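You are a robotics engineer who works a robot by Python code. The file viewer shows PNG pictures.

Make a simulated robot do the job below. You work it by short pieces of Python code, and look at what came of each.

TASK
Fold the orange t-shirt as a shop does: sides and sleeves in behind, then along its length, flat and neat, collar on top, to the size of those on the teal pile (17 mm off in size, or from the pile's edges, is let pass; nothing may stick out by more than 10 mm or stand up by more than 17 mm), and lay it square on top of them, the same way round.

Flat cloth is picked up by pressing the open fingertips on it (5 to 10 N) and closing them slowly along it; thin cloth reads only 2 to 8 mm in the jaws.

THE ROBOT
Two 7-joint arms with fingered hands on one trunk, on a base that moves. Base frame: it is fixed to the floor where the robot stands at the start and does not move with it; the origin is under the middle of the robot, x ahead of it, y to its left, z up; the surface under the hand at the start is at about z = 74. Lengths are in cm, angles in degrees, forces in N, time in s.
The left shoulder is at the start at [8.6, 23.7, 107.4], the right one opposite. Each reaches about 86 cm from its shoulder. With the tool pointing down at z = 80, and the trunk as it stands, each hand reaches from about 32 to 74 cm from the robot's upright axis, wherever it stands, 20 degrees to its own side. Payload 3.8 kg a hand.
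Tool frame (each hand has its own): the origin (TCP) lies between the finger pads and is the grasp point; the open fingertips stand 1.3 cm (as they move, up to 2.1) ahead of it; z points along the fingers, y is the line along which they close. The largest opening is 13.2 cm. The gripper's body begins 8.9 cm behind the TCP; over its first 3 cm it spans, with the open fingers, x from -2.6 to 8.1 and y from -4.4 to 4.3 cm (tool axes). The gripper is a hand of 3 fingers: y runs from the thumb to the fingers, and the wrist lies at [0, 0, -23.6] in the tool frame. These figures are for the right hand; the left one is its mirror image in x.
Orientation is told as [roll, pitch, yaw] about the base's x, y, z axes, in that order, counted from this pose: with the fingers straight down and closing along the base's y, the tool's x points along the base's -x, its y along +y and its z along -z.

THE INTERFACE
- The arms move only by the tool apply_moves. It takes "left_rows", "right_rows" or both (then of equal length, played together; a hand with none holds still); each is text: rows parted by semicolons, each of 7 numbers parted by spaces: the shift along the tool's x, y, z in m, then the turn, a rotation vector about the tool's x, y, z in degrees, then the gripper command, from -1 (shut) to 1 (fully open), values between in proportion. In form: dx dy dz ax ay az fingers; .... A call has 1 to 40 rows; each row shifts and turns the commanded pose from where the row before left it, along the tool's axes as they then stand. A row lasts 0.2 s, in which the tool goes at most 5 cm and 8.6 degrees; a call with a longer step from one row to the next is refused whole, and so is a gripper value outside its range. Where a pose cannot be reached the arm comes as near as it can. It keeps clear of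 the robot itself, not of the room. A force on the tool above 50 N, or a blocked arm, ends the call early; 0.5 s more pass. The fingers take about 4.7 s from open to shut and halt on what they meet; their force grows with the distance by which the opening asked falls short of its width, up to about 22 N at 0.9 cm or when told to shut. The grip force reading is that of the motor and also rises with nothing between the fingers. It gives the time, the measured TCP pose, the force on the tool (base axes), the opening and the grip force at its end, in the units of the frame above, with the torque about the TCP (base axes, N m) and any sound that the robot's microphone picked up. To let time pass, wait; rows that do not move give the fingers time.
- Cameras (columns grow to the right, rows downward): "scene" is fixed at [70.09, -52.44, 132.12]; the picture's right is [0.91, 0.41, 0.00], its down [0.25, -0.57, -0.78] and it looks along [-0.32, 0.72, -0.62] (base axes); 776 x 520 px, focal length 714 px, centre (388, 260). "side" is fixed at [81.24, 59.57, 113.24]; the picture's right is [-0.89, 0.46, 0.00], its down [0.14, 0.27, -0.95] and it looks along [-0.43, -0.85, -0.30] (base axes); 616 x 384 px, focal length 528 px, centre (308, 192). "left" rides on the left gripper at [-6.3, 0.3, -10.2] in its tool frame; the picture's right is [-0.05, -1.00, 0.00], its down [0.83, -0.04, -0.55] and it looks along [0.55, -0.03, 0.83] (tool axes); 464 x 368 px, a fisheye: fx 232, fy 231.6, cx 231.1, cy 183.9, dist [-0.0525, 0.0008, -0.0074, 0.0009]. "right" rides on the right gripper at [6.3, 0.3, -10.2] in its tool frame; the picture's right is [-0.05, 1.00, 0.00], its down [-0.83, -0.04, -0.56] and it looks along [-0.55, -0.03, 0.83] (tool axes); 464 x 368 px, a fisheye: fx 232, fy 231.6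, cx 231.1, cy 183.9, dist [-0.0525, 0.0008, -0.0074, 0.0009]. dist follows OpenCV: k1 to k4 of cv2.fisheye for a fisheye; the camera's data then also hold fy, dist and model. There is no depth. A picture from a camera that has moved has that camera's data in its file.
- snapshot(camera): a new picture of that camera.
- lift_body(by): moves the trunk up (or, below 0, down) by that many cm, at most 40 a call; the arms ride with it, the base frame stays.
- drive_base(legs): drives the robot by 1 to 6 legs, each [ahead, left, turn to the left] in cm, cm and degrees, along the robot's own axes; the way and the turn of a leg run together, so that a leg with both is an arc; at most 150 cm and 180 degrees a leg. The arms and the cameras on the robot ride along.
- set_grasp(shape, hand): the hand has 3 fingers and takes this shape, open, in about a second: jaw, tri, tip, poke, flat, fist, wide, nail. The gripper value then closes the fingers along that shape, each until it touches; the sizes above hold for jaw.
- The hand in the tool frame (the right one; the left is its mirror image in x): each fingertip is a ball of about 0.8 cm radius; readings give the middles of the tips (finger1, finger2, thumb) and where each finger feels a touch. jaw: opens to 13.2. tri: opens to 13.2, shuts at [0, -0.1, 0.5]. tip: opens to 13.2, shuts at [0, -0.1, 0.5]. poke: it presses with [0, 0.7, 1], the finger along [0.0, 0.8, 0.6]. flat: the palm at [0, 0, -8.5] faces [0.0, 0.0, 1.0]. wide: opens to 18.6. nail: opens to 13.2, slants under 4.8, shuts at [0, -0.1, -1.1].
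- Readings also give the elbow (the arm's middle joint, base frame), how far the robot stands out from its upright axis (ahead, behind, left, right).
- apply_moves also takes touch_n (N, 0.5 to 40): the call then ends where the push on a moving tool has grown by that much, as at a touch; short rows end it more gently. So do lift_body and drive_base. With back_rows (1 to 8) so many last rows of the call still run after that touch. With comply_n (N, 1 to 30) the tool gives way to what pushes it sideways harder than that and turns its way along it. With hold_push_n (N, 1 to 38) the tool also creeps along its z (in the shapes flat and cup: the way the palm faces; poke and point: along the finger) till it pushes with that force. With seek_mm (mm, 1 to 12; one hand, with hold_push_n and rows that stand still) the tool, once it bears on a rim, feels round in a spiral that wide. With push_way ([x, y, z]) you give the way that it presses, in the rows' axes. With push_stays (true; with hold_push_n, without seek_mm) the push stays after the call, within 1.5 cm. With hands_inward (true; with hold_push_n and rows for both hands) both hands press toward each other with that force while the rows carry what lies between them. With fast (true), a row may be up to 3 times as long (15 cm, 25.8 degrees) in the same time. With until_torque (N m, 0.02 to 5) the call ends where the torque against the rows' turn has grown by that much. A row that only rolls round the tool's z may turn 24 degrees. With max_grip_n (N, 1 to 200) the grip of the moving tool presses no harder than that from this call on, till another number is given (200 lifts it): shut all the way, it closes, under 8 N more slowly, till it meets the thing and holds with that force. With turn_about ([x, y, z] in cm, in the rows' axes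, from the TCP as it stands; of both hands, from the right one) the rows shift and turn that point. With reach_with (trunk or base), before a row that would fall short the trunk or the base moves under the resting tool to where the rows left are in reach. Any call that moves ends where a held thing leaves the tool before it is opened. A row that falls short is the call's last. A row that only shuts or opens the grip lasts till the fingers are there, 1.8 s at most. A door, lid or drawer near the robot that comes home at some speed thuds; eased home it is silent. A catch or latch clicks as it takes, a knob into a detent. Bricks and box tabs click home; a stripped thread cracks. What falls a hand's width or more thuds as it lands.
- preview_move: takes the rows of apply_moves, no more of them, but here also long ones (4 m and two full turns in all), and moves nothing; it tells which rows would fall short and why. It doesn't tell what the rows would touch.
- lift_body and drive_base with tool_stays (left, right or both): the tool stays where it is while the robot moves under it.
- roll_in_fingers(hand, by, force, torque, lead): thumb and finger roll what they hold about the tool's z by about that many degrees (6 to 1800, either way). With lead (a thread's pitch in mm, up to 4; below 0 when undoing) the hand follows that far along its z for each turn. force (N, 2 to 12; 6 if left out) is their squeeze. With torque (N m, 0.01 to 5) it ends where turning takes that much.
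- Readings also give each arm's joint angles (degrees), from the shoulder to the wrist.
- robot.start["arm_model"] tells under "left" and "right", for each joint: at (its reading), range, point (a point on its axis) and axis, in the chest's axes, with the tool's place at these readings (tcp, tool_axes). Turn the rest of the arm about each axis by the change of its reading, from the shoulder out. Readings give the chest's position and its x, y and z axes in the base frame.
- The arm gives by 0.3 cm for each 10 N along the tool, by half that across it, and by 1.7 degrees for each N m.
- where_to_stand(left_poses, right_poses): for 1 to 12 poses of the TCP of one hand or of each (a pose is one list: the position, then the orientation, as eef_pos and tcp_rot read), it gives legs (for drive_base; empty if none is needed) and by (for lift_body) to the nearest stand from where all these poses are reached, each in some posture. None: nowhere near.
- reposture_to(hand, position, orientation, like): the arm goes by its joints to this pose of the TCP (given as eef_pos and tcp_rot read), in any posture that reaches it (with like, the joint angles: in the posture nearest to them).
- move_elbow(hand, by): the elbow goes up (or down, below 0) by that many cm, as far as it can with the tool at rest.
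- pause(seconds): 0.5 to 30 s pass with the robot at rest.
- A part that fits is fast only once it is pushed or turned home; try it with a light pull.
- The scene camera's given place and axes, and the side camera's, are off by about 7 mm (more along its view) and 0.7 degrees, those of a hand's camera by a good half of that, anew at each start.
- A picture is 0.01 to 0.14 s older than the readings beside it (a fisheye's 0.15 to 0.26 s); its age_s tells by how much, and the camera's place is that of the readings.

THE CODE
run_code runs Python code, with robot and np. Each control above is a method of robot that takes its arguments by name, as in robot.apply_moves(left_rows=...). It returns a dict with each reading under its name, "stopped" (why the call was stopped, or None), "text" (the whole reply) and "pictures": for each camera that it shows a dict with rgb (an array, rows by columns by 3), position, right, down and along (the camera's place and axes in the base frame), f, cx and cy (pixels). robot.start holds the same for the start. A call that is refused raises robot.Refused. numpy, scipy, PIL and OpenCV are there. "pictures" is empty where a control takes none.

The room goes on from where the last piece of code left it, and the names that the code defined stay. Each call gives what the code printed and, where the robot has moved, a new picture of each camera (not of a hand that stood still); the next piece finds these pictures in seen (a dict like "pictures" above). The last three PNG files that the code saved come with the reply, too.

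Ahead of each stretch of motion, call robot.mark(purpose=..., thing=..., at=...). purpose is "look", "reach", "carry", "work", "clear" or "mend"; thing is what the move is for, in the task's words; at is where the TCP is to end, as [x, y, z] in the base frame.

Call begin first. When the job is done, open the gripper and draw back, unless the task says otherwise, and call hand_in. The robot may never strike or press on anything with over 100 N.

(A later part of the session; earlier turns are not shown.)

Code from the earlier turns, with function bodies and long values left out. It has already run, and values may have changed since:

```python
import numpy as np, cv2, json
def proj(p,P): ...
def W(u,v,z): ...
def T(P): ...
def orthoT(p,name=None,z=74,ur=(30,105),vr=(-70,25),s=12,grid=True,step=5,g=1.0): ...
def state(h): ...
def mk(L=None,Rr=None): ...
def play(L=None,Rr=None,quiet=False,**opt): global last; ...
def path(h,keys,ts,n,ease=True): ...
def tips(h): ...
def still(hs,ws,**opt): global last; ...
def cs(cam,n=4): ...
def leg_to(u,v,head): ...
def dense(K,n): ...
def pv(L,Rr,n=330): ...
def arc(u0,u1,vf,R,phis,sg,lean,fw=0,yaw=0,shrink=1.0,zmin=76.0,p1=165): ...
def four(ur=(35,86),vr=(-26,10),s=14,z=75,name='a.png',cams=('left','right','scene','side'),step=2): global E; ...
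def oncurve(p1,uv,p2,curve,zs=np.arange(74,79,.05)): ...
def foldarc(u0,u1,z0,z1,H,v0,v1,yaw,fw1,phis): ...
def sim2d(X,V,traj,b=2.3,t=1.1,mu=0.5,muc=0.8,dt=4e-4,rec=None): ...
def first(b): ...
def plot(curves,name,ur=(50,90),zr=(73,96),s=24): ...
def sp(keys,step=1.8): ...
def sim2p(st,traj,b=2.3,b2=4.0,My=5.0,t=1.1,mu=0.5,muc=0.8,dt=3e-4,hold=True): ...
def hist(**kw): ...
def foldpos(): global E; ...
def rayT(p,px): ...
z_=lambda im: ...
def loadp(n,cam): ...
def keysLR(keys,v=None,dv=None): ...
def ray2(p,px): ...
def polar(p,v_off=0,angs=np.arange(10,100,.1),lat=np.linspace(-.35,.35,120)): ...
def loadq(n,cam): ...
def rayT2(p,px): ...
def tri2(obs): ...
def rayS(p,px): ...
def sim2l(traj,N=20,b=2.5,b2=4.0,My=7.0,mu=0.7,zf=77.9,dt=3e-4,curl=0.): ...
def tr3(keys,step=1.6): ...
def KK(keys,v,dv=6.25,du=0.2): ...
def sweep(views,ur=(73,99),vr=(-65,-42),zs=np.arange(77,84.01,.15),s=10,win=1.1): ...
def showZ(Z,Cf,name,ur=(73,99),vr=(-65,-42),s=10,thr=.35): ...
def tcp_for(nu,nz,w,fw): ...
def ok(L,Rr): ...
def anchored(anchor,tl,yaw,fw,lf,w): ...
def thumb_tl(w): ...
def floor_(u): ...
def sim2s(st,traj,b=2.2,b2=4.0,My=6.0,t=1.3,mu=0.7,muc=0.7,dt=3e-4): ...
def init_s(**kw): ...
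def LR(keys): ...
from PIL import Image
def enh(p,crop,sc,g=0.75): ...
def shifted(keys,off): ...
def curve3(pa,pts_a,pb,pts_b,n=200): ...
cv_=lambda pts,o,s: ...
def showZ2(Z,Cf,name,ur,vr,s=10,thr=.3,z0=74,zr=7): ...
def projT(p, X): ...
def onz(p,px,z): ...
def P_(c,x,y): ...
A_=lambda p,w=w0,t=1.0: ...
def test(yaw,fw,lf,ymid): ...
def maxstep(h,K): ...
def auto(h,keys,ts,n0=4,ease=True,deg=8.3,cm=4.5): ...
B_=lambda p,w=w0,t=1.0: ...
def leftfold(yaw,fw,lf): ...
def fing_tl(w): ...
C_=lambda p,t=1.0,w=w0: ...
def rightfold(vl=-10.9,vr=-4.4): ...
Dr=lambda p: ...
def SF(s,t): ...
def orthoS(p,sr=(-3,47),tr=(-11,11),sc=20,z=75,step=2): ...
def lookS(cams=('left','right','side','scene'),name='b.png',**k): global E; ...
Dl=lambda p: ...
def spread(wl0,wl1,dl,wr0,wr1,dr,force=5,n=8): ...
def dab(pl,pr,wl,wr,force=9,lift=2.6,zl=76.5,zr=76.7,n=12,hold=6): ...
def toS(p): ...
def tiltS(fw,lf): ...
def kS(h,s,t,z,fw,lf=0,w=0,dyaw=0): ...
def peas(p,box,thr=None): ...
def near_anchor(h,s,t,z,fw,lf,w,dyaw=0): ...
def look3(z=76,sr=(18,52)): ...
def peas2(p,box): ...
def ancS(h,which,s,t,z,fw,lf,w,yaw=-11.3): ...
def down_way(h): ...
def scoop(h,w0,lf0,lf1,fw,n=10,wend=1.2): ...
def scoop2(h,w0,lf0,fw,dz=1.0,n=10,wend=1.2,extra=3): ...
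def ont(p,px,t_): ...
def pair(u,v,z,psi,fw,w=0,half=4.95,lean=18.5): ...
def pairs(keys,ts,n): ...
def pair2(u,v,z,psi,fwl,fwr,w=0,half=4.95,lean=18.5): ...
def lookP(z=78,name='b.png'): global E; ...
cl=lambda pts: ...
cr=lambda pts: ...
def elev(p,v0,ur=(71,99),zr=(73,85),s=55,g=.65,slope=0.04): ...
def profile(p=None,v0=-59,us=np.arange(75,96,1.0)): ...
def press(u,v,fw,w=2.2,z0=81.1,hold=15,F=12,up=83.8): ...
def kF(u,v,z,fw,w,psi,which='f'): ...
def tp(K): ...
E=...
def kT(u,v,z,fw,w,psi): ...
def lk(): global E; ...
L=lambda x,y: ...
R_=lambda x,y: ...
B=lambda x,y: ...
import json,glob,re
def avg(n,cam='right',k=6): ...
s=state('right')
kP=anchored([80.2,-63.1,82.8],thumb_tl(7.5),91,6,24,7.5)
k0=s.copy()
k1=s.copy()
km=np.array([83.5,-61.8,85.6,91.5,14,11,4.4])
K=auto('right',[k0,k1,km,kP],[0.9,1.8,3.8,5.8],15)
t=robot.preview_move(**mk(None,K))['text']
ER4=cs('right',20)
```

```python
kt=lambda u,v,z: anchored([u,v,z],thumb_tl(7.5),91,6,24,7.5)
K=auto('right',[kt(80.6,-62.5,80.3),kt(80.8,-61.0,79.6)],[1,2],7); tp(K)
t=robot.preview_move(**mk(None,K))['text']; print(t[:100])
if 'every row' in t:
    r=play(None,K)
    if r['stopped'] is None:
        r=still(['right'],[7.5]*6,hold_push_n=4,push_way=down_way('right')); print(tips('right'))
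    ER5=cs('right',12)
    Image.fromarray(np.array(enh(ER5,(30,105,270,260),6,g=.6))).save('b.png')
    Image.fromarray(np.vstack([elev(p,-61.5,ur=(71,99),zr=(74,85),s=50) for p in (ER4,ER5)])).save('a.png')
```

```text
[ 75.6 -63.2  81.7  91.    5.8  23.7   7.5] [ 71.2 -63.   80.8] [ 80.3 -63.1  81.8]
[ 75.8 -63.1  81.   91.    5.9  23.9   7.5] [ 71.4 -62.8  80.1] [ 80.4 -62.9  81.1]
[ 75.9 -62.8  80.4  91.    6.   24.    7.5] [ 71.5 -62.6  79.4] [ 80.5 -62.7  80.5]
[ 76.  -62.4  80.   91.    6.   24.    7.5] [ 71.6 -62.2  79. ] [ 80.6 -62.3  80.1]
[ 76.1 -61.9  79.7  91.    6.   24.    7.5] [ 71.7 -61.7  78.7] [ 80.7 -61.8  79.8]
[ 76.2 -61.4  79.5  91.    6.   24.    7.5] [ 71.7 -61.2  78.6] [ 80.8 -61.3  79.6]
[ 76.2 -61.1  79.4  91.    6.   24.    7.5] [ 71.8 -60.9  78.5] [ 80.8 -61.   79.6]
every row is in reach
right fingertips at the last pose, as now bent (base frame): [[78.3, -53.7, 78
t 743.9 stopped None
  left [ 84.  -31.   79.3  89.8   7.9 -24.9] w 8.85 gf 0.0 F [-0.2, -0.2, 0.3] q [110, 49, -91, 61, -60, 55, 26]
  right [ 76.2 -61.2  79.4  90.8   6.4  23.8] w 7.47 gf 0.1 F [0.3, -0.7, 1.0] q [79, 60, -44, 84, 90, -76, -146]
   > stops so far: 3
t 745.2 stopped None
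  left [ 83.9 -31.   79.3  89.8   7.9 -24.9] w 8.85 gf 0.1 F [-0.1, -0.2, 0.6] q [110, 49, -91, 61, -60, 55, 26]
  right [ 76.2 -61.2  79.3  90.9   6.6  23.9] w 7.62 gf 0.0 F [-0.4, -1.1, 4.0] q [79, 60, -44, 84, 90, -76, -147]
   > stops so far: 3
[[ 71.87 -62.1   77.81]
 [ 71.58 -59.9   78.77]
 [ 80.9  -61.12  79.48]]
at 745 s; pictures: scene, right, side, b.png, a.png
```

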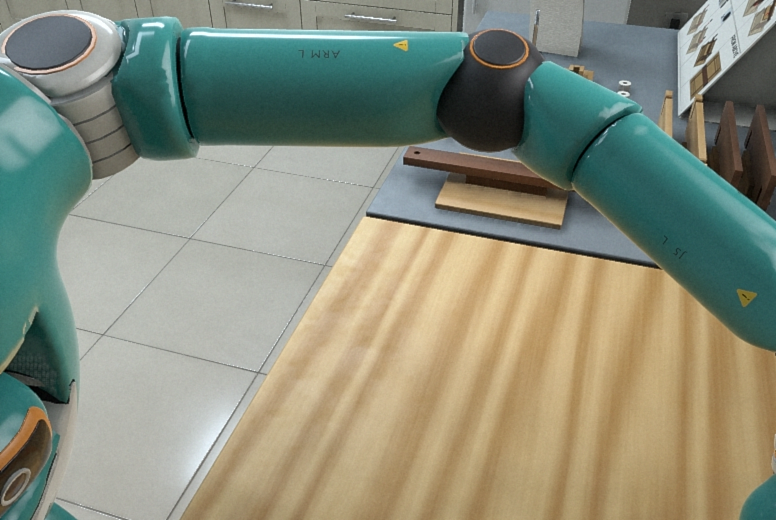

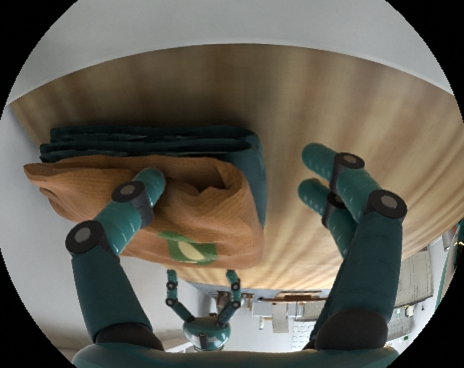

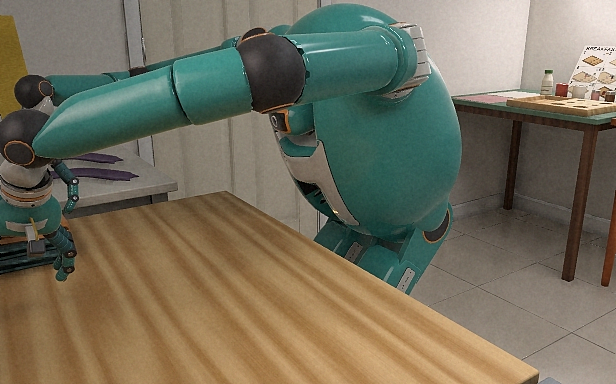

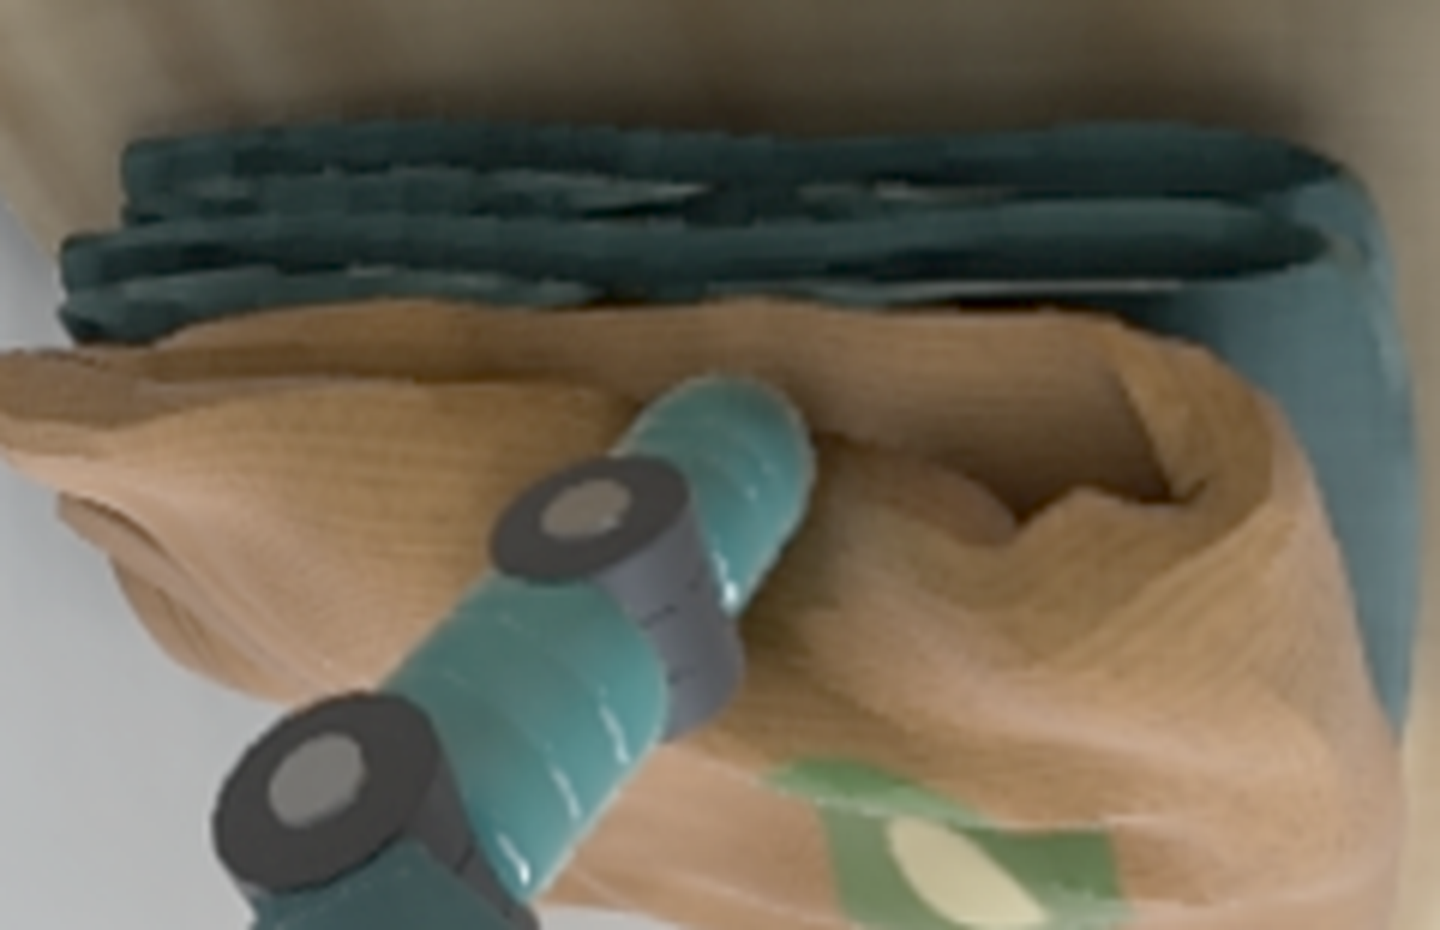

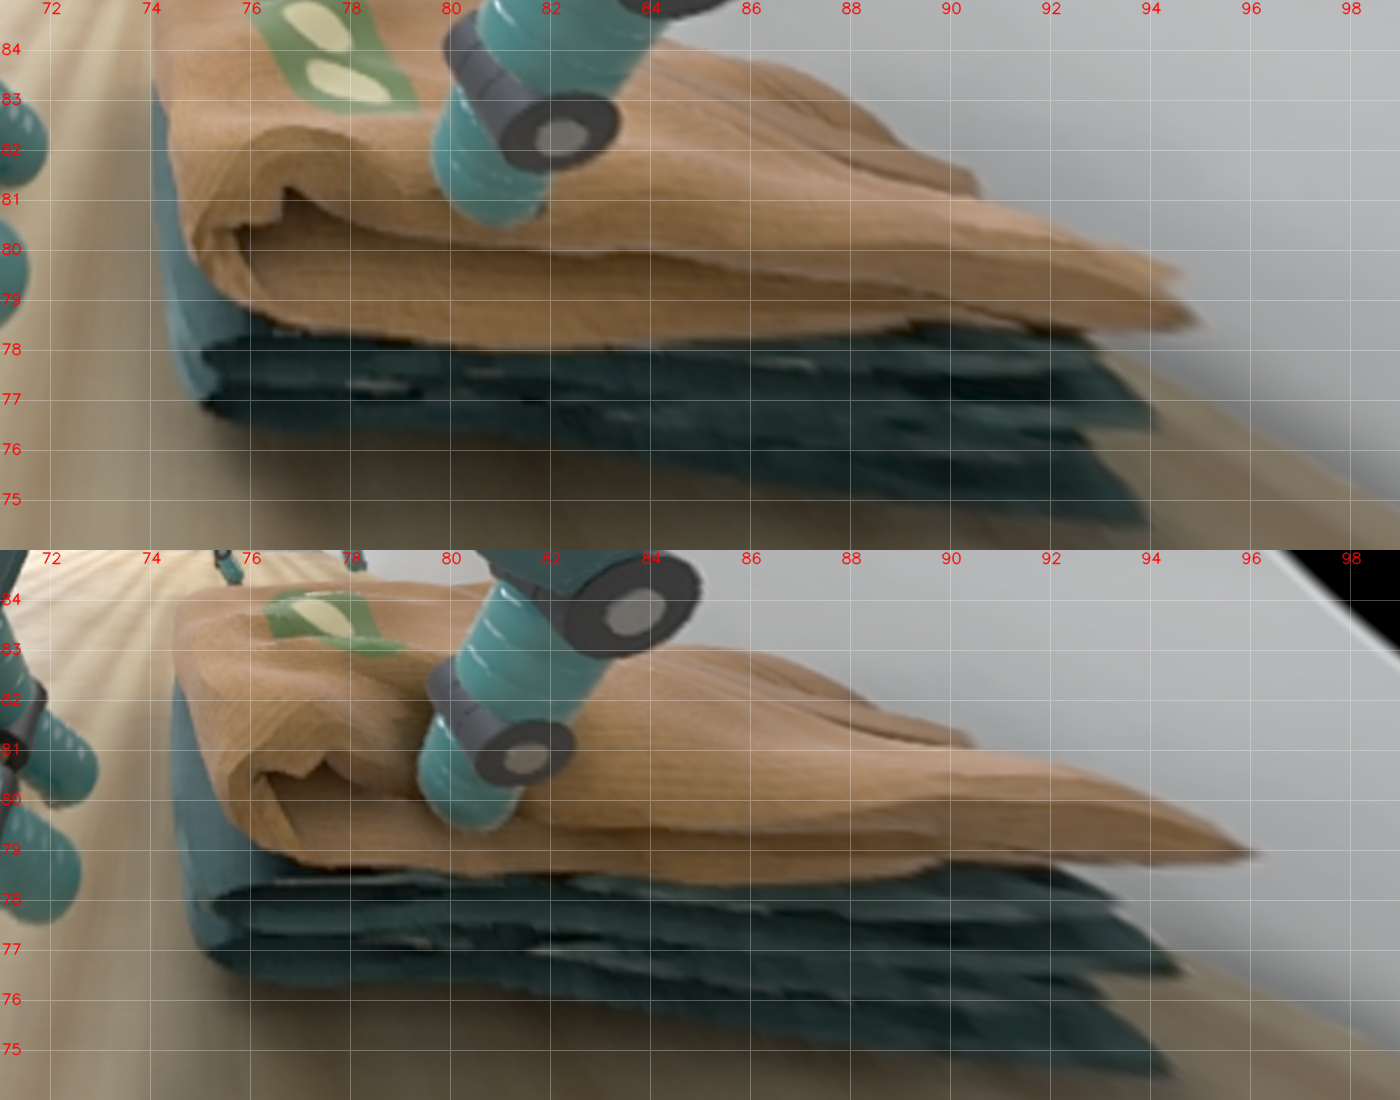

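```python
s=state('right'); k=s.copy(); k[0]-=1.4; k[1]+=0.05
K=path('right',[k],[1],7)
robot.mark(purpose='mend',thing='orange t-shirt: draw the hem corner in under the shoulder',at=[float(x) for x in W(*k[:3])])
r=play(None,K,hold_push_n=4,push_way=down_way('right')); print(tips('right'))
ER6=cs('right',12); EL6=cs('left',12)
Image.fromarray(np.array(enh(ER6,(20,105,270,260),6,g=.6))).save('b.png')
Image.fromarray(np.vstack([elev(p,-61.5,ur=(71,99),zr=(74,85),s=50) for p in (ER5,ER6)])).save('a.png')
Image.fromarray(np.vstack([elev(EL6,-45,zr=(73,86),s=50),elev(EL6,-59,zr=(73,86),s=50)])).save('c.png')
```

```text
t 746.8 stopped None
  left [ 84.  -31.   79.3  89.8   7.9 -24.9] w 8.85 gf 0.0 F [-0.1, -0.1, 0.4] q [110, 49, -91, 61, -60, 55, 26]
  right [ 75.  -61.1  79.2  90.9   6.7  23.9] w 7.56 gf 0.0 F [2.2, -0.2, 3.4] q [77, 62, -44, 87, 90, -75, -145]
   > stops so far: 3
[[ 70.72 -61.96  77.72]
 [ 70.43 -59.77  78.68]
 [ 79.89 -60.96  79.44]]
at 747 s; pictures: scene, right, side, b.png, a.png, c.png
```

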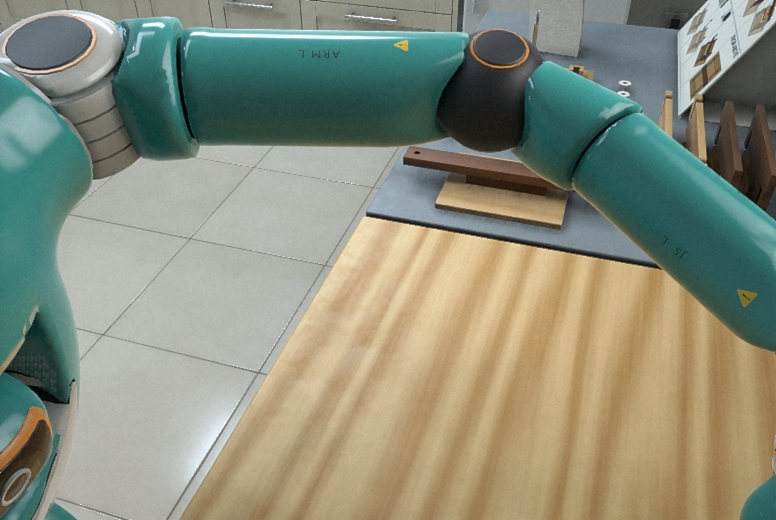

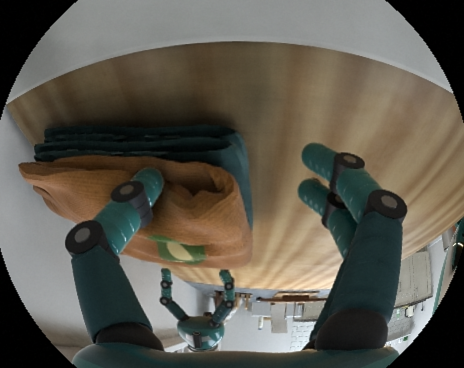

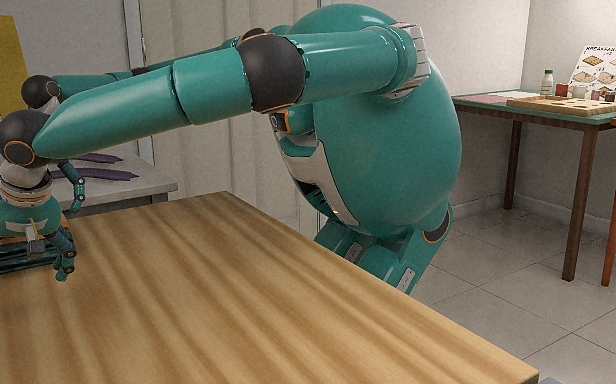

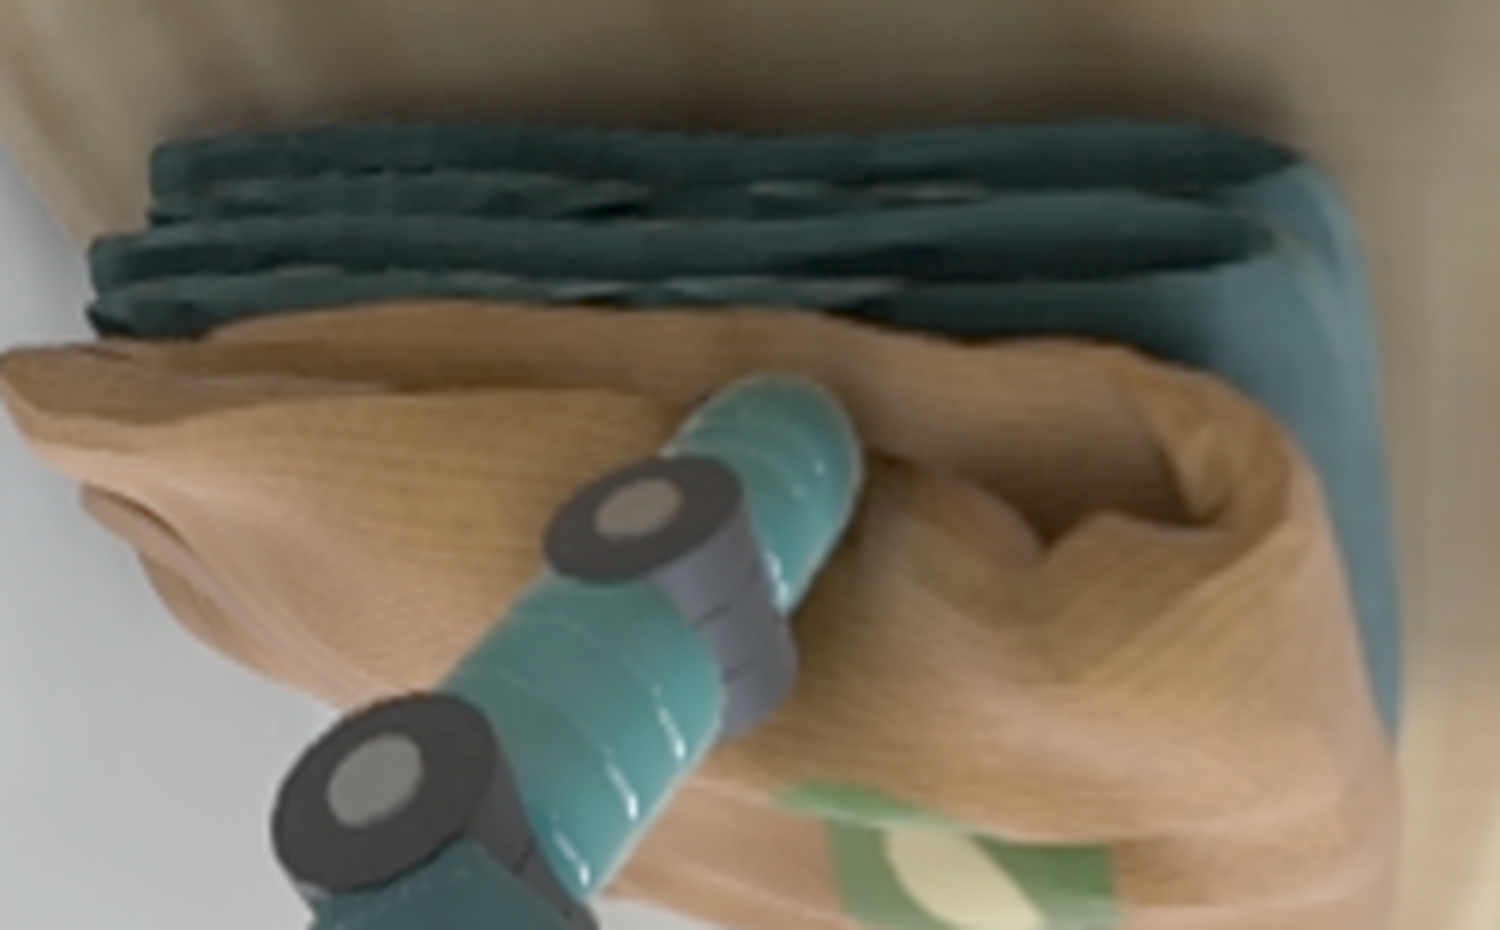

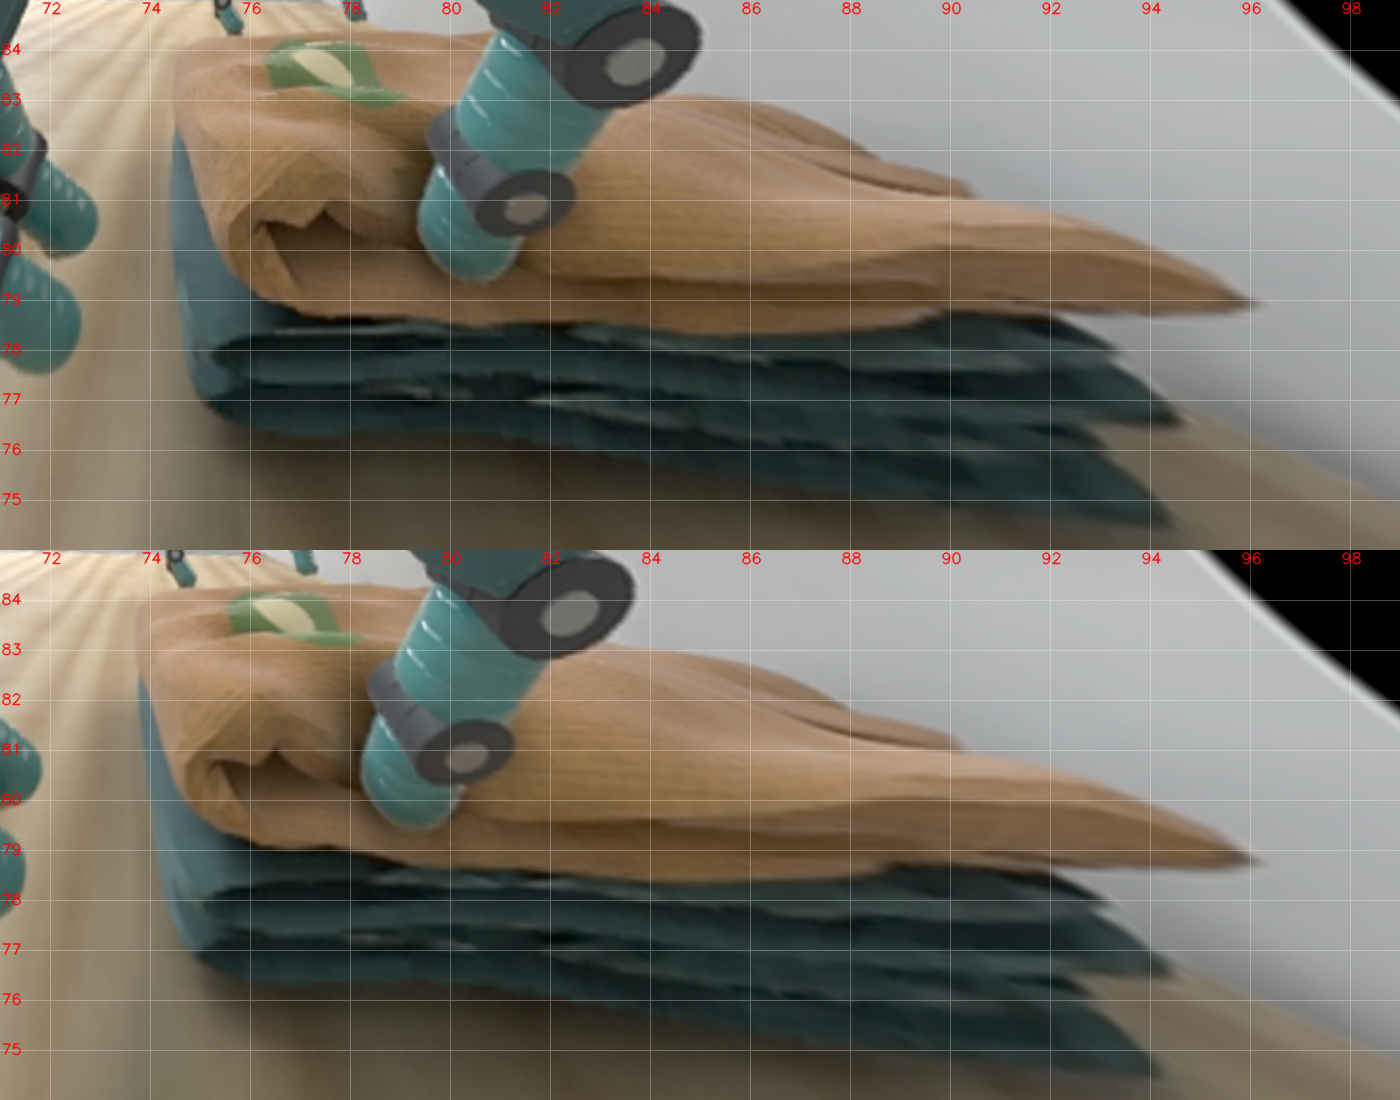

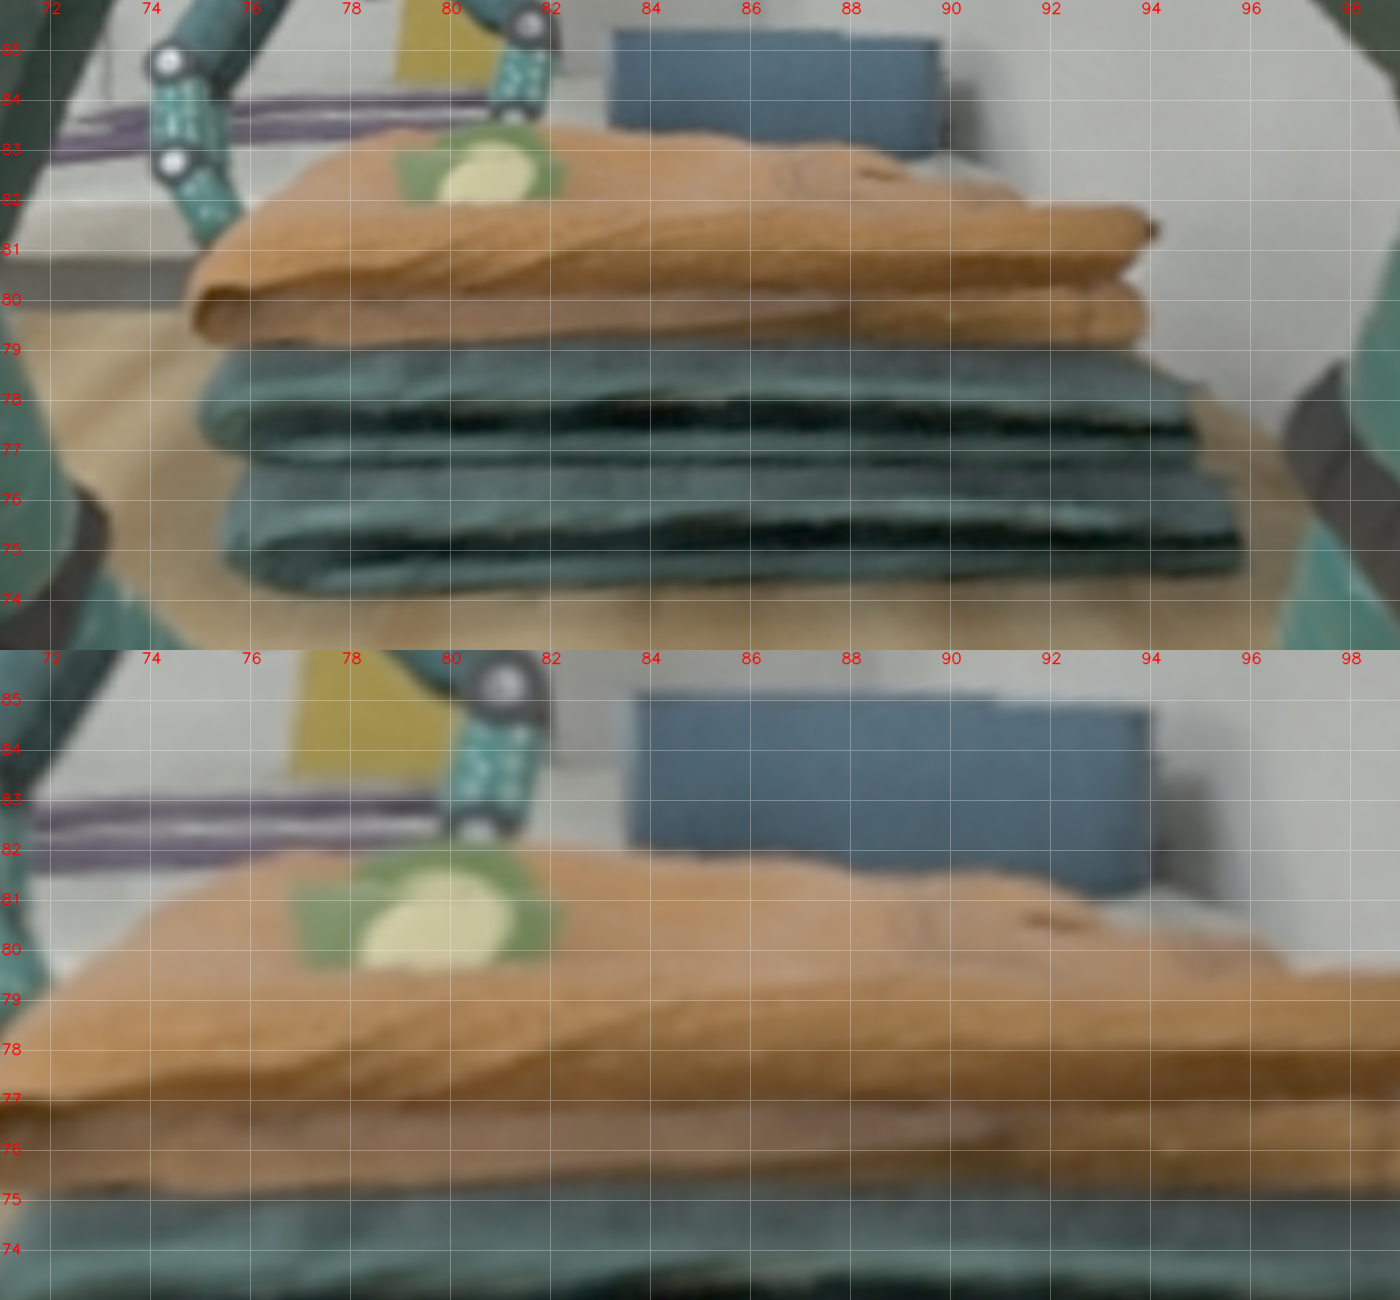

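```python
s=state('right')
k0=s.copy(); k0[2]+=0.55; k0[1]-=0.35
k1=s.copy(); k1[2]+=1.5; k1[1]-=1.8
k2=s.copy(); k2[2]+=4.6; k2[1]-=2.0; k2[5]=21; k2[0]+=0.6
km=np.array([79.0,-61.0,86.6,91.5,7,11,6.6])
ke=np.array([82.0,-58.4,86.8,92,7,0,6.0])
K=auto('right',[k0,k1,k2,km,ke],[0.8,1.7,3.0,4.3,5.6],14); tp(K)
t=robot.preview_move(**mk(None,K))['text']; print(t[:100])
if 'every row' in t:
    robot.mark(purpose='reach',thing='orange t-shirt: right band, to press it flat',at=[float(x) for x in W(*ke[:3])])
    r=play(None,K); lk(); ER7=cs('right',12)
    Image.fromarray(np.hstack([orthoT(ER7,ur=(70,100),vr=(-68,-38),s=26,z=z,step=2,g=0.7) for z in (79,80.5)])).save('c.png')
```

```text
[ 75.  -61.1  79.3  90.9   6.7  23.9   7.5] [ 70.6 -60.9  78.3] [ 79.6 -61.   79.5]
[ 75.  -61.2  79.5  90.9   6.7  23.9   7.5] [ 70.6 -61.   78.5] [ 79.6 -61.1  79.7]
[ 75.  -61.5  79.8  90.9   6.7  23.9   7.5] [ 70.6 -61.2  78.8] [ 79.6 -61.4  80. ]
[ 75.  -62.4  80.3  90.9   6.7  23.9   7.5] [ 70.6 -62.2  79.3] [ 79.6 -62.3  80.5]
[ 75.  -62.9  80.9  90.9   6.7  23.8   7.5] [ 70.6 -62.7  80. ] [ 79.6 -62.8  81.1]
[ 75.2 -63.   82.   90.9   6.7  23.1   7.5] [ 70.8 -62.8  81.1] [ 79.8 -62.9  82.3]
[ 75.5 -63.1  83.4  90.9   6.7  21.7   7.5] [ 71.1 -62.9  82.4] [ 80.1 -63.   83.6]
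[ 76.1 -62.9  84.6  91.    6.7  19.5   7.4] [ 71.7 -62.7  83.6] [ 80.6 -62.8  84.8]
[ 77.5 -62.1  85.8  91.2   6.9  15.6   7. ] [ 73.3 -62.   84.9] [ 81.8 -61.9  86. ]
[ 78.9 -61.1  86.6  91.5   7.   11.3   6.6] [ 75.  -61.   85.6] [ 83.1 -60.9  86.7]
[ 80.1 -60.2  86.7  91.7   7.    7.3   6.4] [ 76.3 -60.2  85.7] [ 84.1 -60.   86.8]
[ 81.1 -59.3  86.8  91.9   7.    3.5   6.2] [ 77.4 -59.3  85.8] [ 85.1 -59.1  86.9]
[ 81.7 -58.7  86.8  92.    7.    1.1   6. ] [ 78.1 -58.8  85.9] [ 85.6 -58.5  86.9]
[ 82.  -58.4  86.8  92.    7.    0.    6. ] [ 78.3 -58.5  85.9] [ 85.9 -58.3  86.9]
every row is in reach
right fingertips at the last pose, as now bent (base frame): [[83.7, -50.8, 85
t 750.2 stopped None
  left [ 84.  -31.1  79.3  89.8   7.9 -24.9] w 8.85 gf 0.0 F [-0.2, -0.3, 0.3] q [110, 49, -91, 61, -60, 55, 26]
  right [ 81.9 -58.4  86.6  92.3   6.5   0.3] w 6.03 gf 0.0 F [0.1, -0.4, 0.1] q [102, 46, -56, 67, 75, -95, -142]
   > stops so far: 3
at 750 s; pictures: scene, right, side, a.png, b.png, c.png
```

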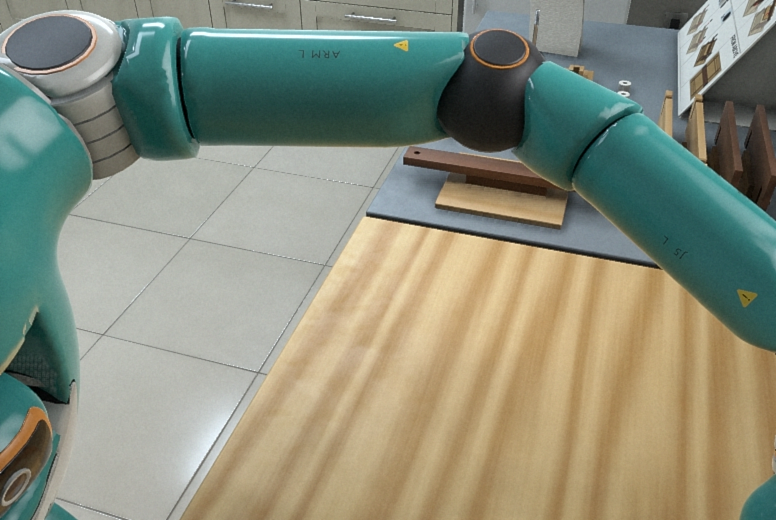

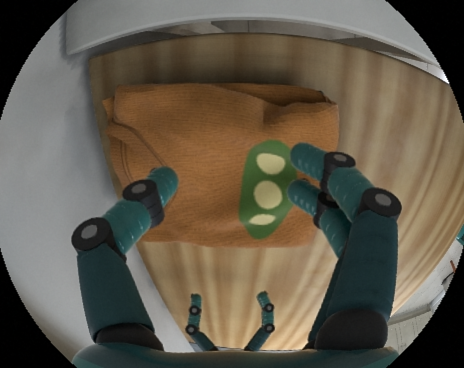

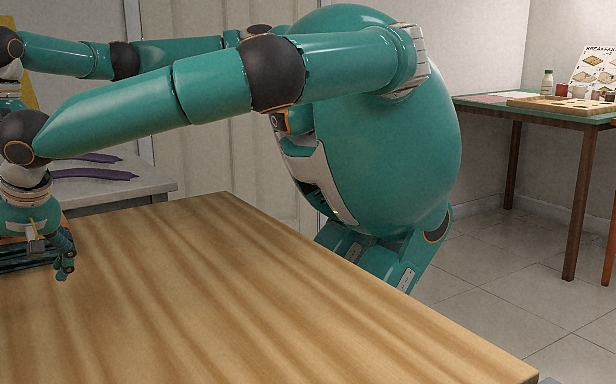

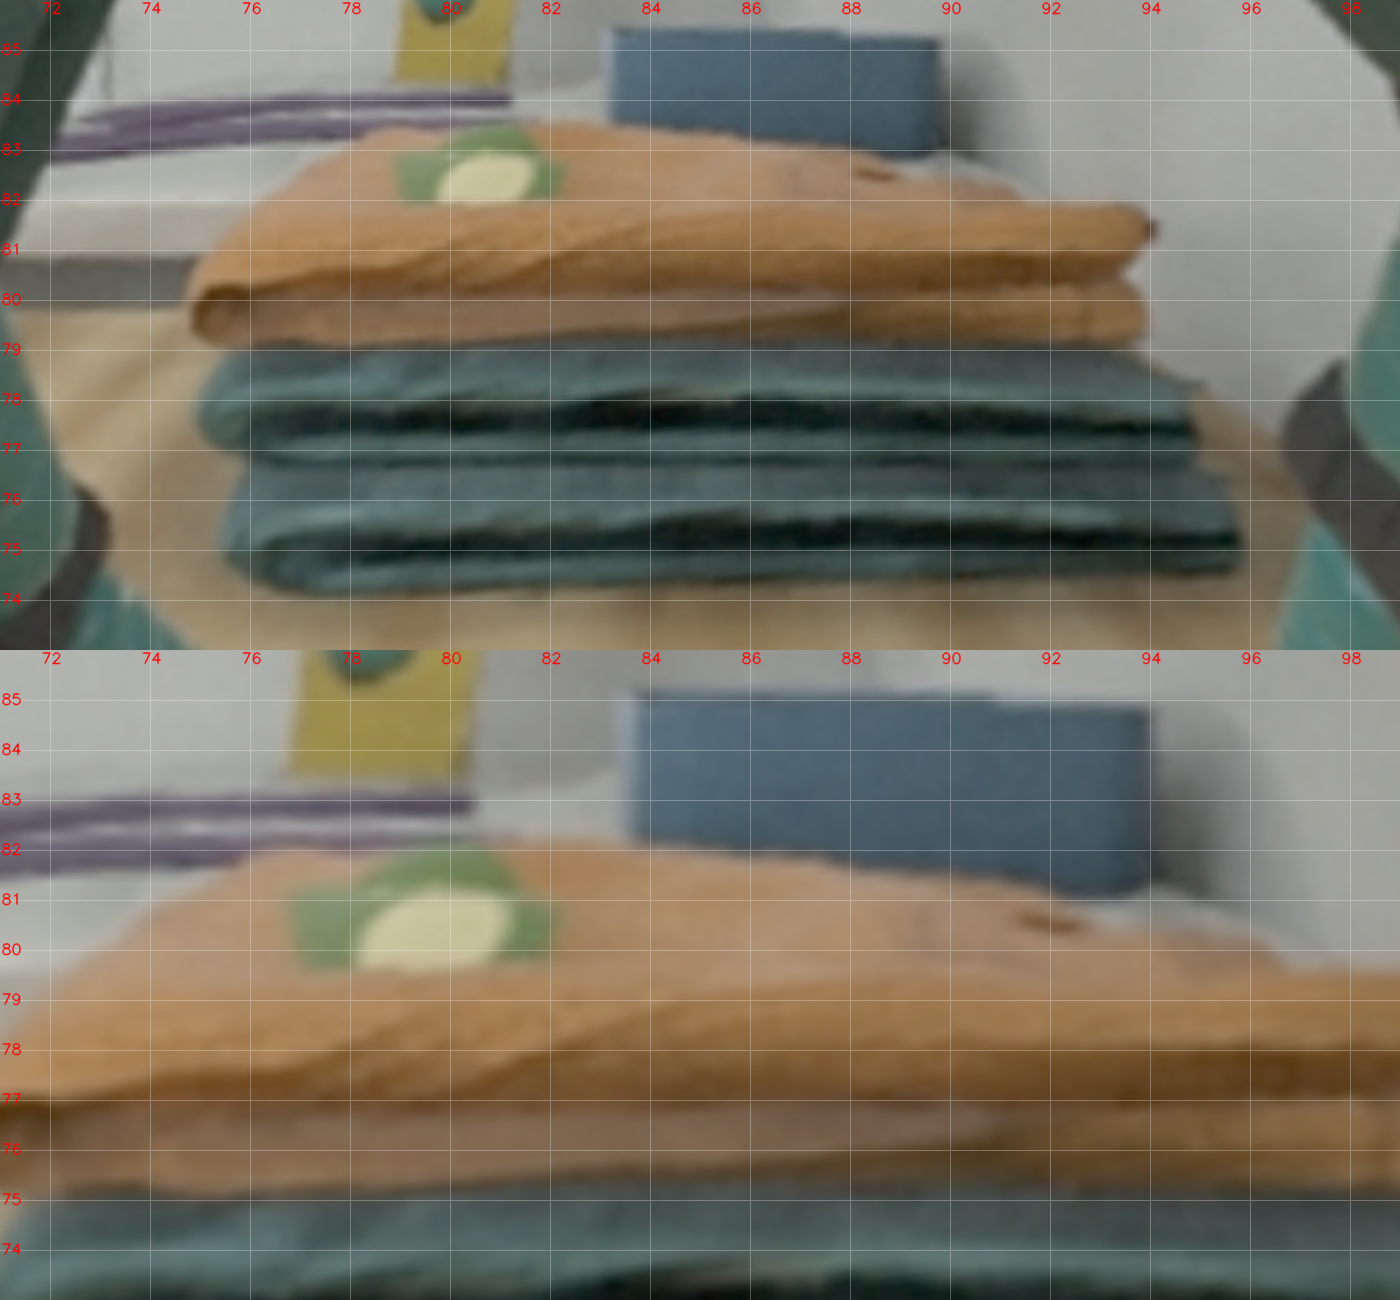

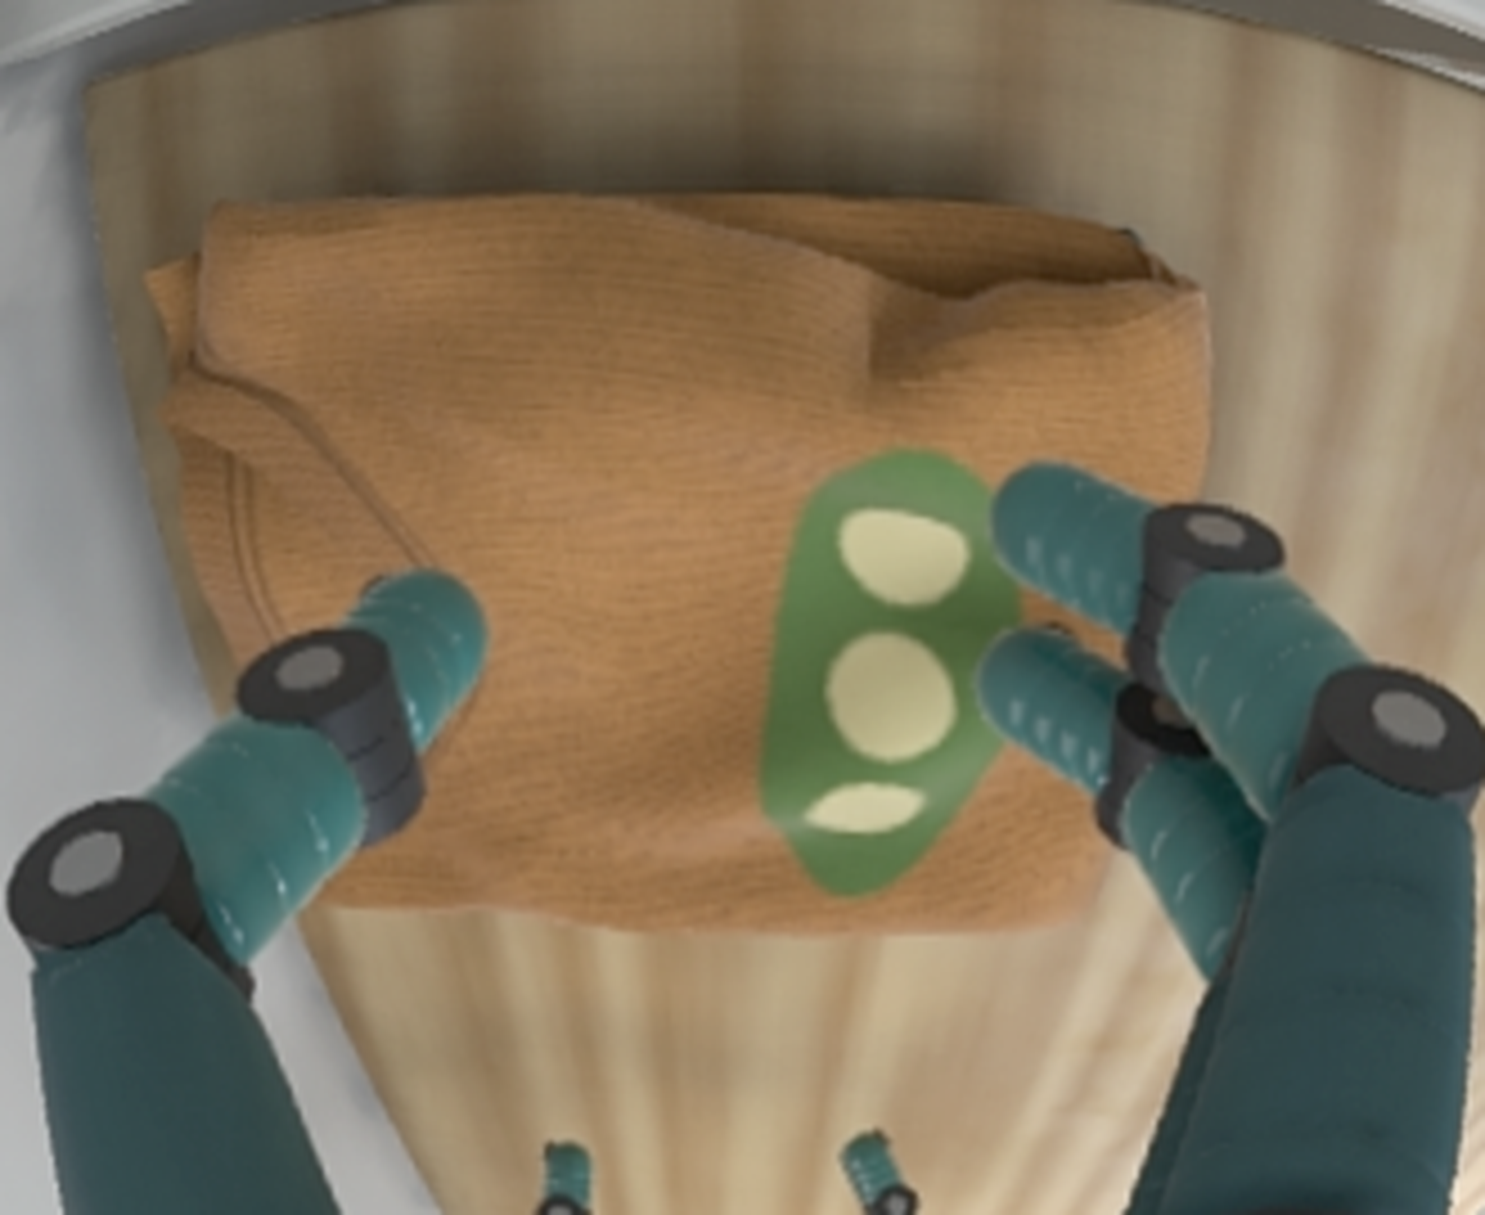

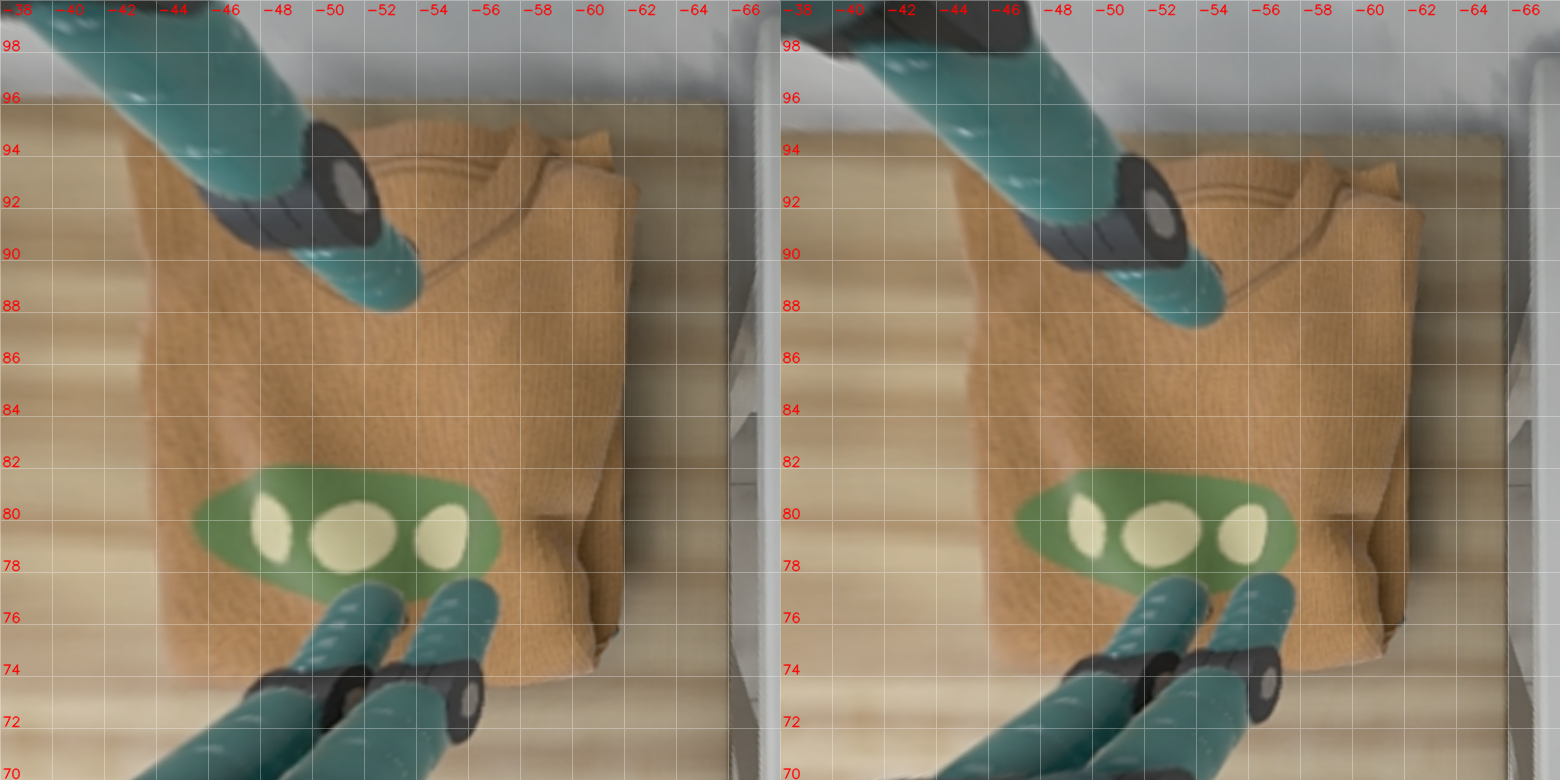

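```python
fs=sorted(glob.glob('pics/*_scene.json'),key=lambda s:int(re.findall(r'(\d+)_',s)[0]))
ns=[int(re.findall(r'(\d+)_',s)[0]) for s in fs]; ns=[n for n in ns if 2150<n<3600]
keep=[]; prev_=None
for n in ns:
    im=np.array(Image.open('pics/%03d_scene.png'%n).convert('RGB').resize((97,65))).astype(float)
    if prev_ is None or np.abs(im-prev_).mean()>5: keep.append(n); prev_=im
print(len(keep),keep)
th=[]
for n in keep[:48]:
    im=np.array(Image.open('pics/%03d_scene.png'%n).convert('RGB').resize((272,182))); cv2.putText(im,str(n),(3,18),0,.6,(255,0,0),2); th.append(im)
while len(th)%6: th.append(np.zeros_like(th[0]))
Image.fromarray(np.vstack([np.hstack(th[i:i+6]) for i in range(0,len(th),6)])).save('a.png')
Image.fromarray(np.array(enh(ER7,(90,70,160,150),14,g=.6))).save('b.png')
```

```text
46 [2162, 2201, 2242, 2281, 2308, 2316, 2330, 2350, 2365, 2408, 2451, 2494, 2515, 2551, 2566, 2586, 2625, 2644, 2686, 2719, 2728, 2758, 2807, 2826, 2877, 2928, 2947, 3000, 3019, 3070, 3096, 3122, 3193, 3228, 3271, 3312, 3337, 3345, 3355, 3364, 3381, 3441, 3468, 3512, 3520, 3547]
at 750 s; pictures: a.png, b.png
```

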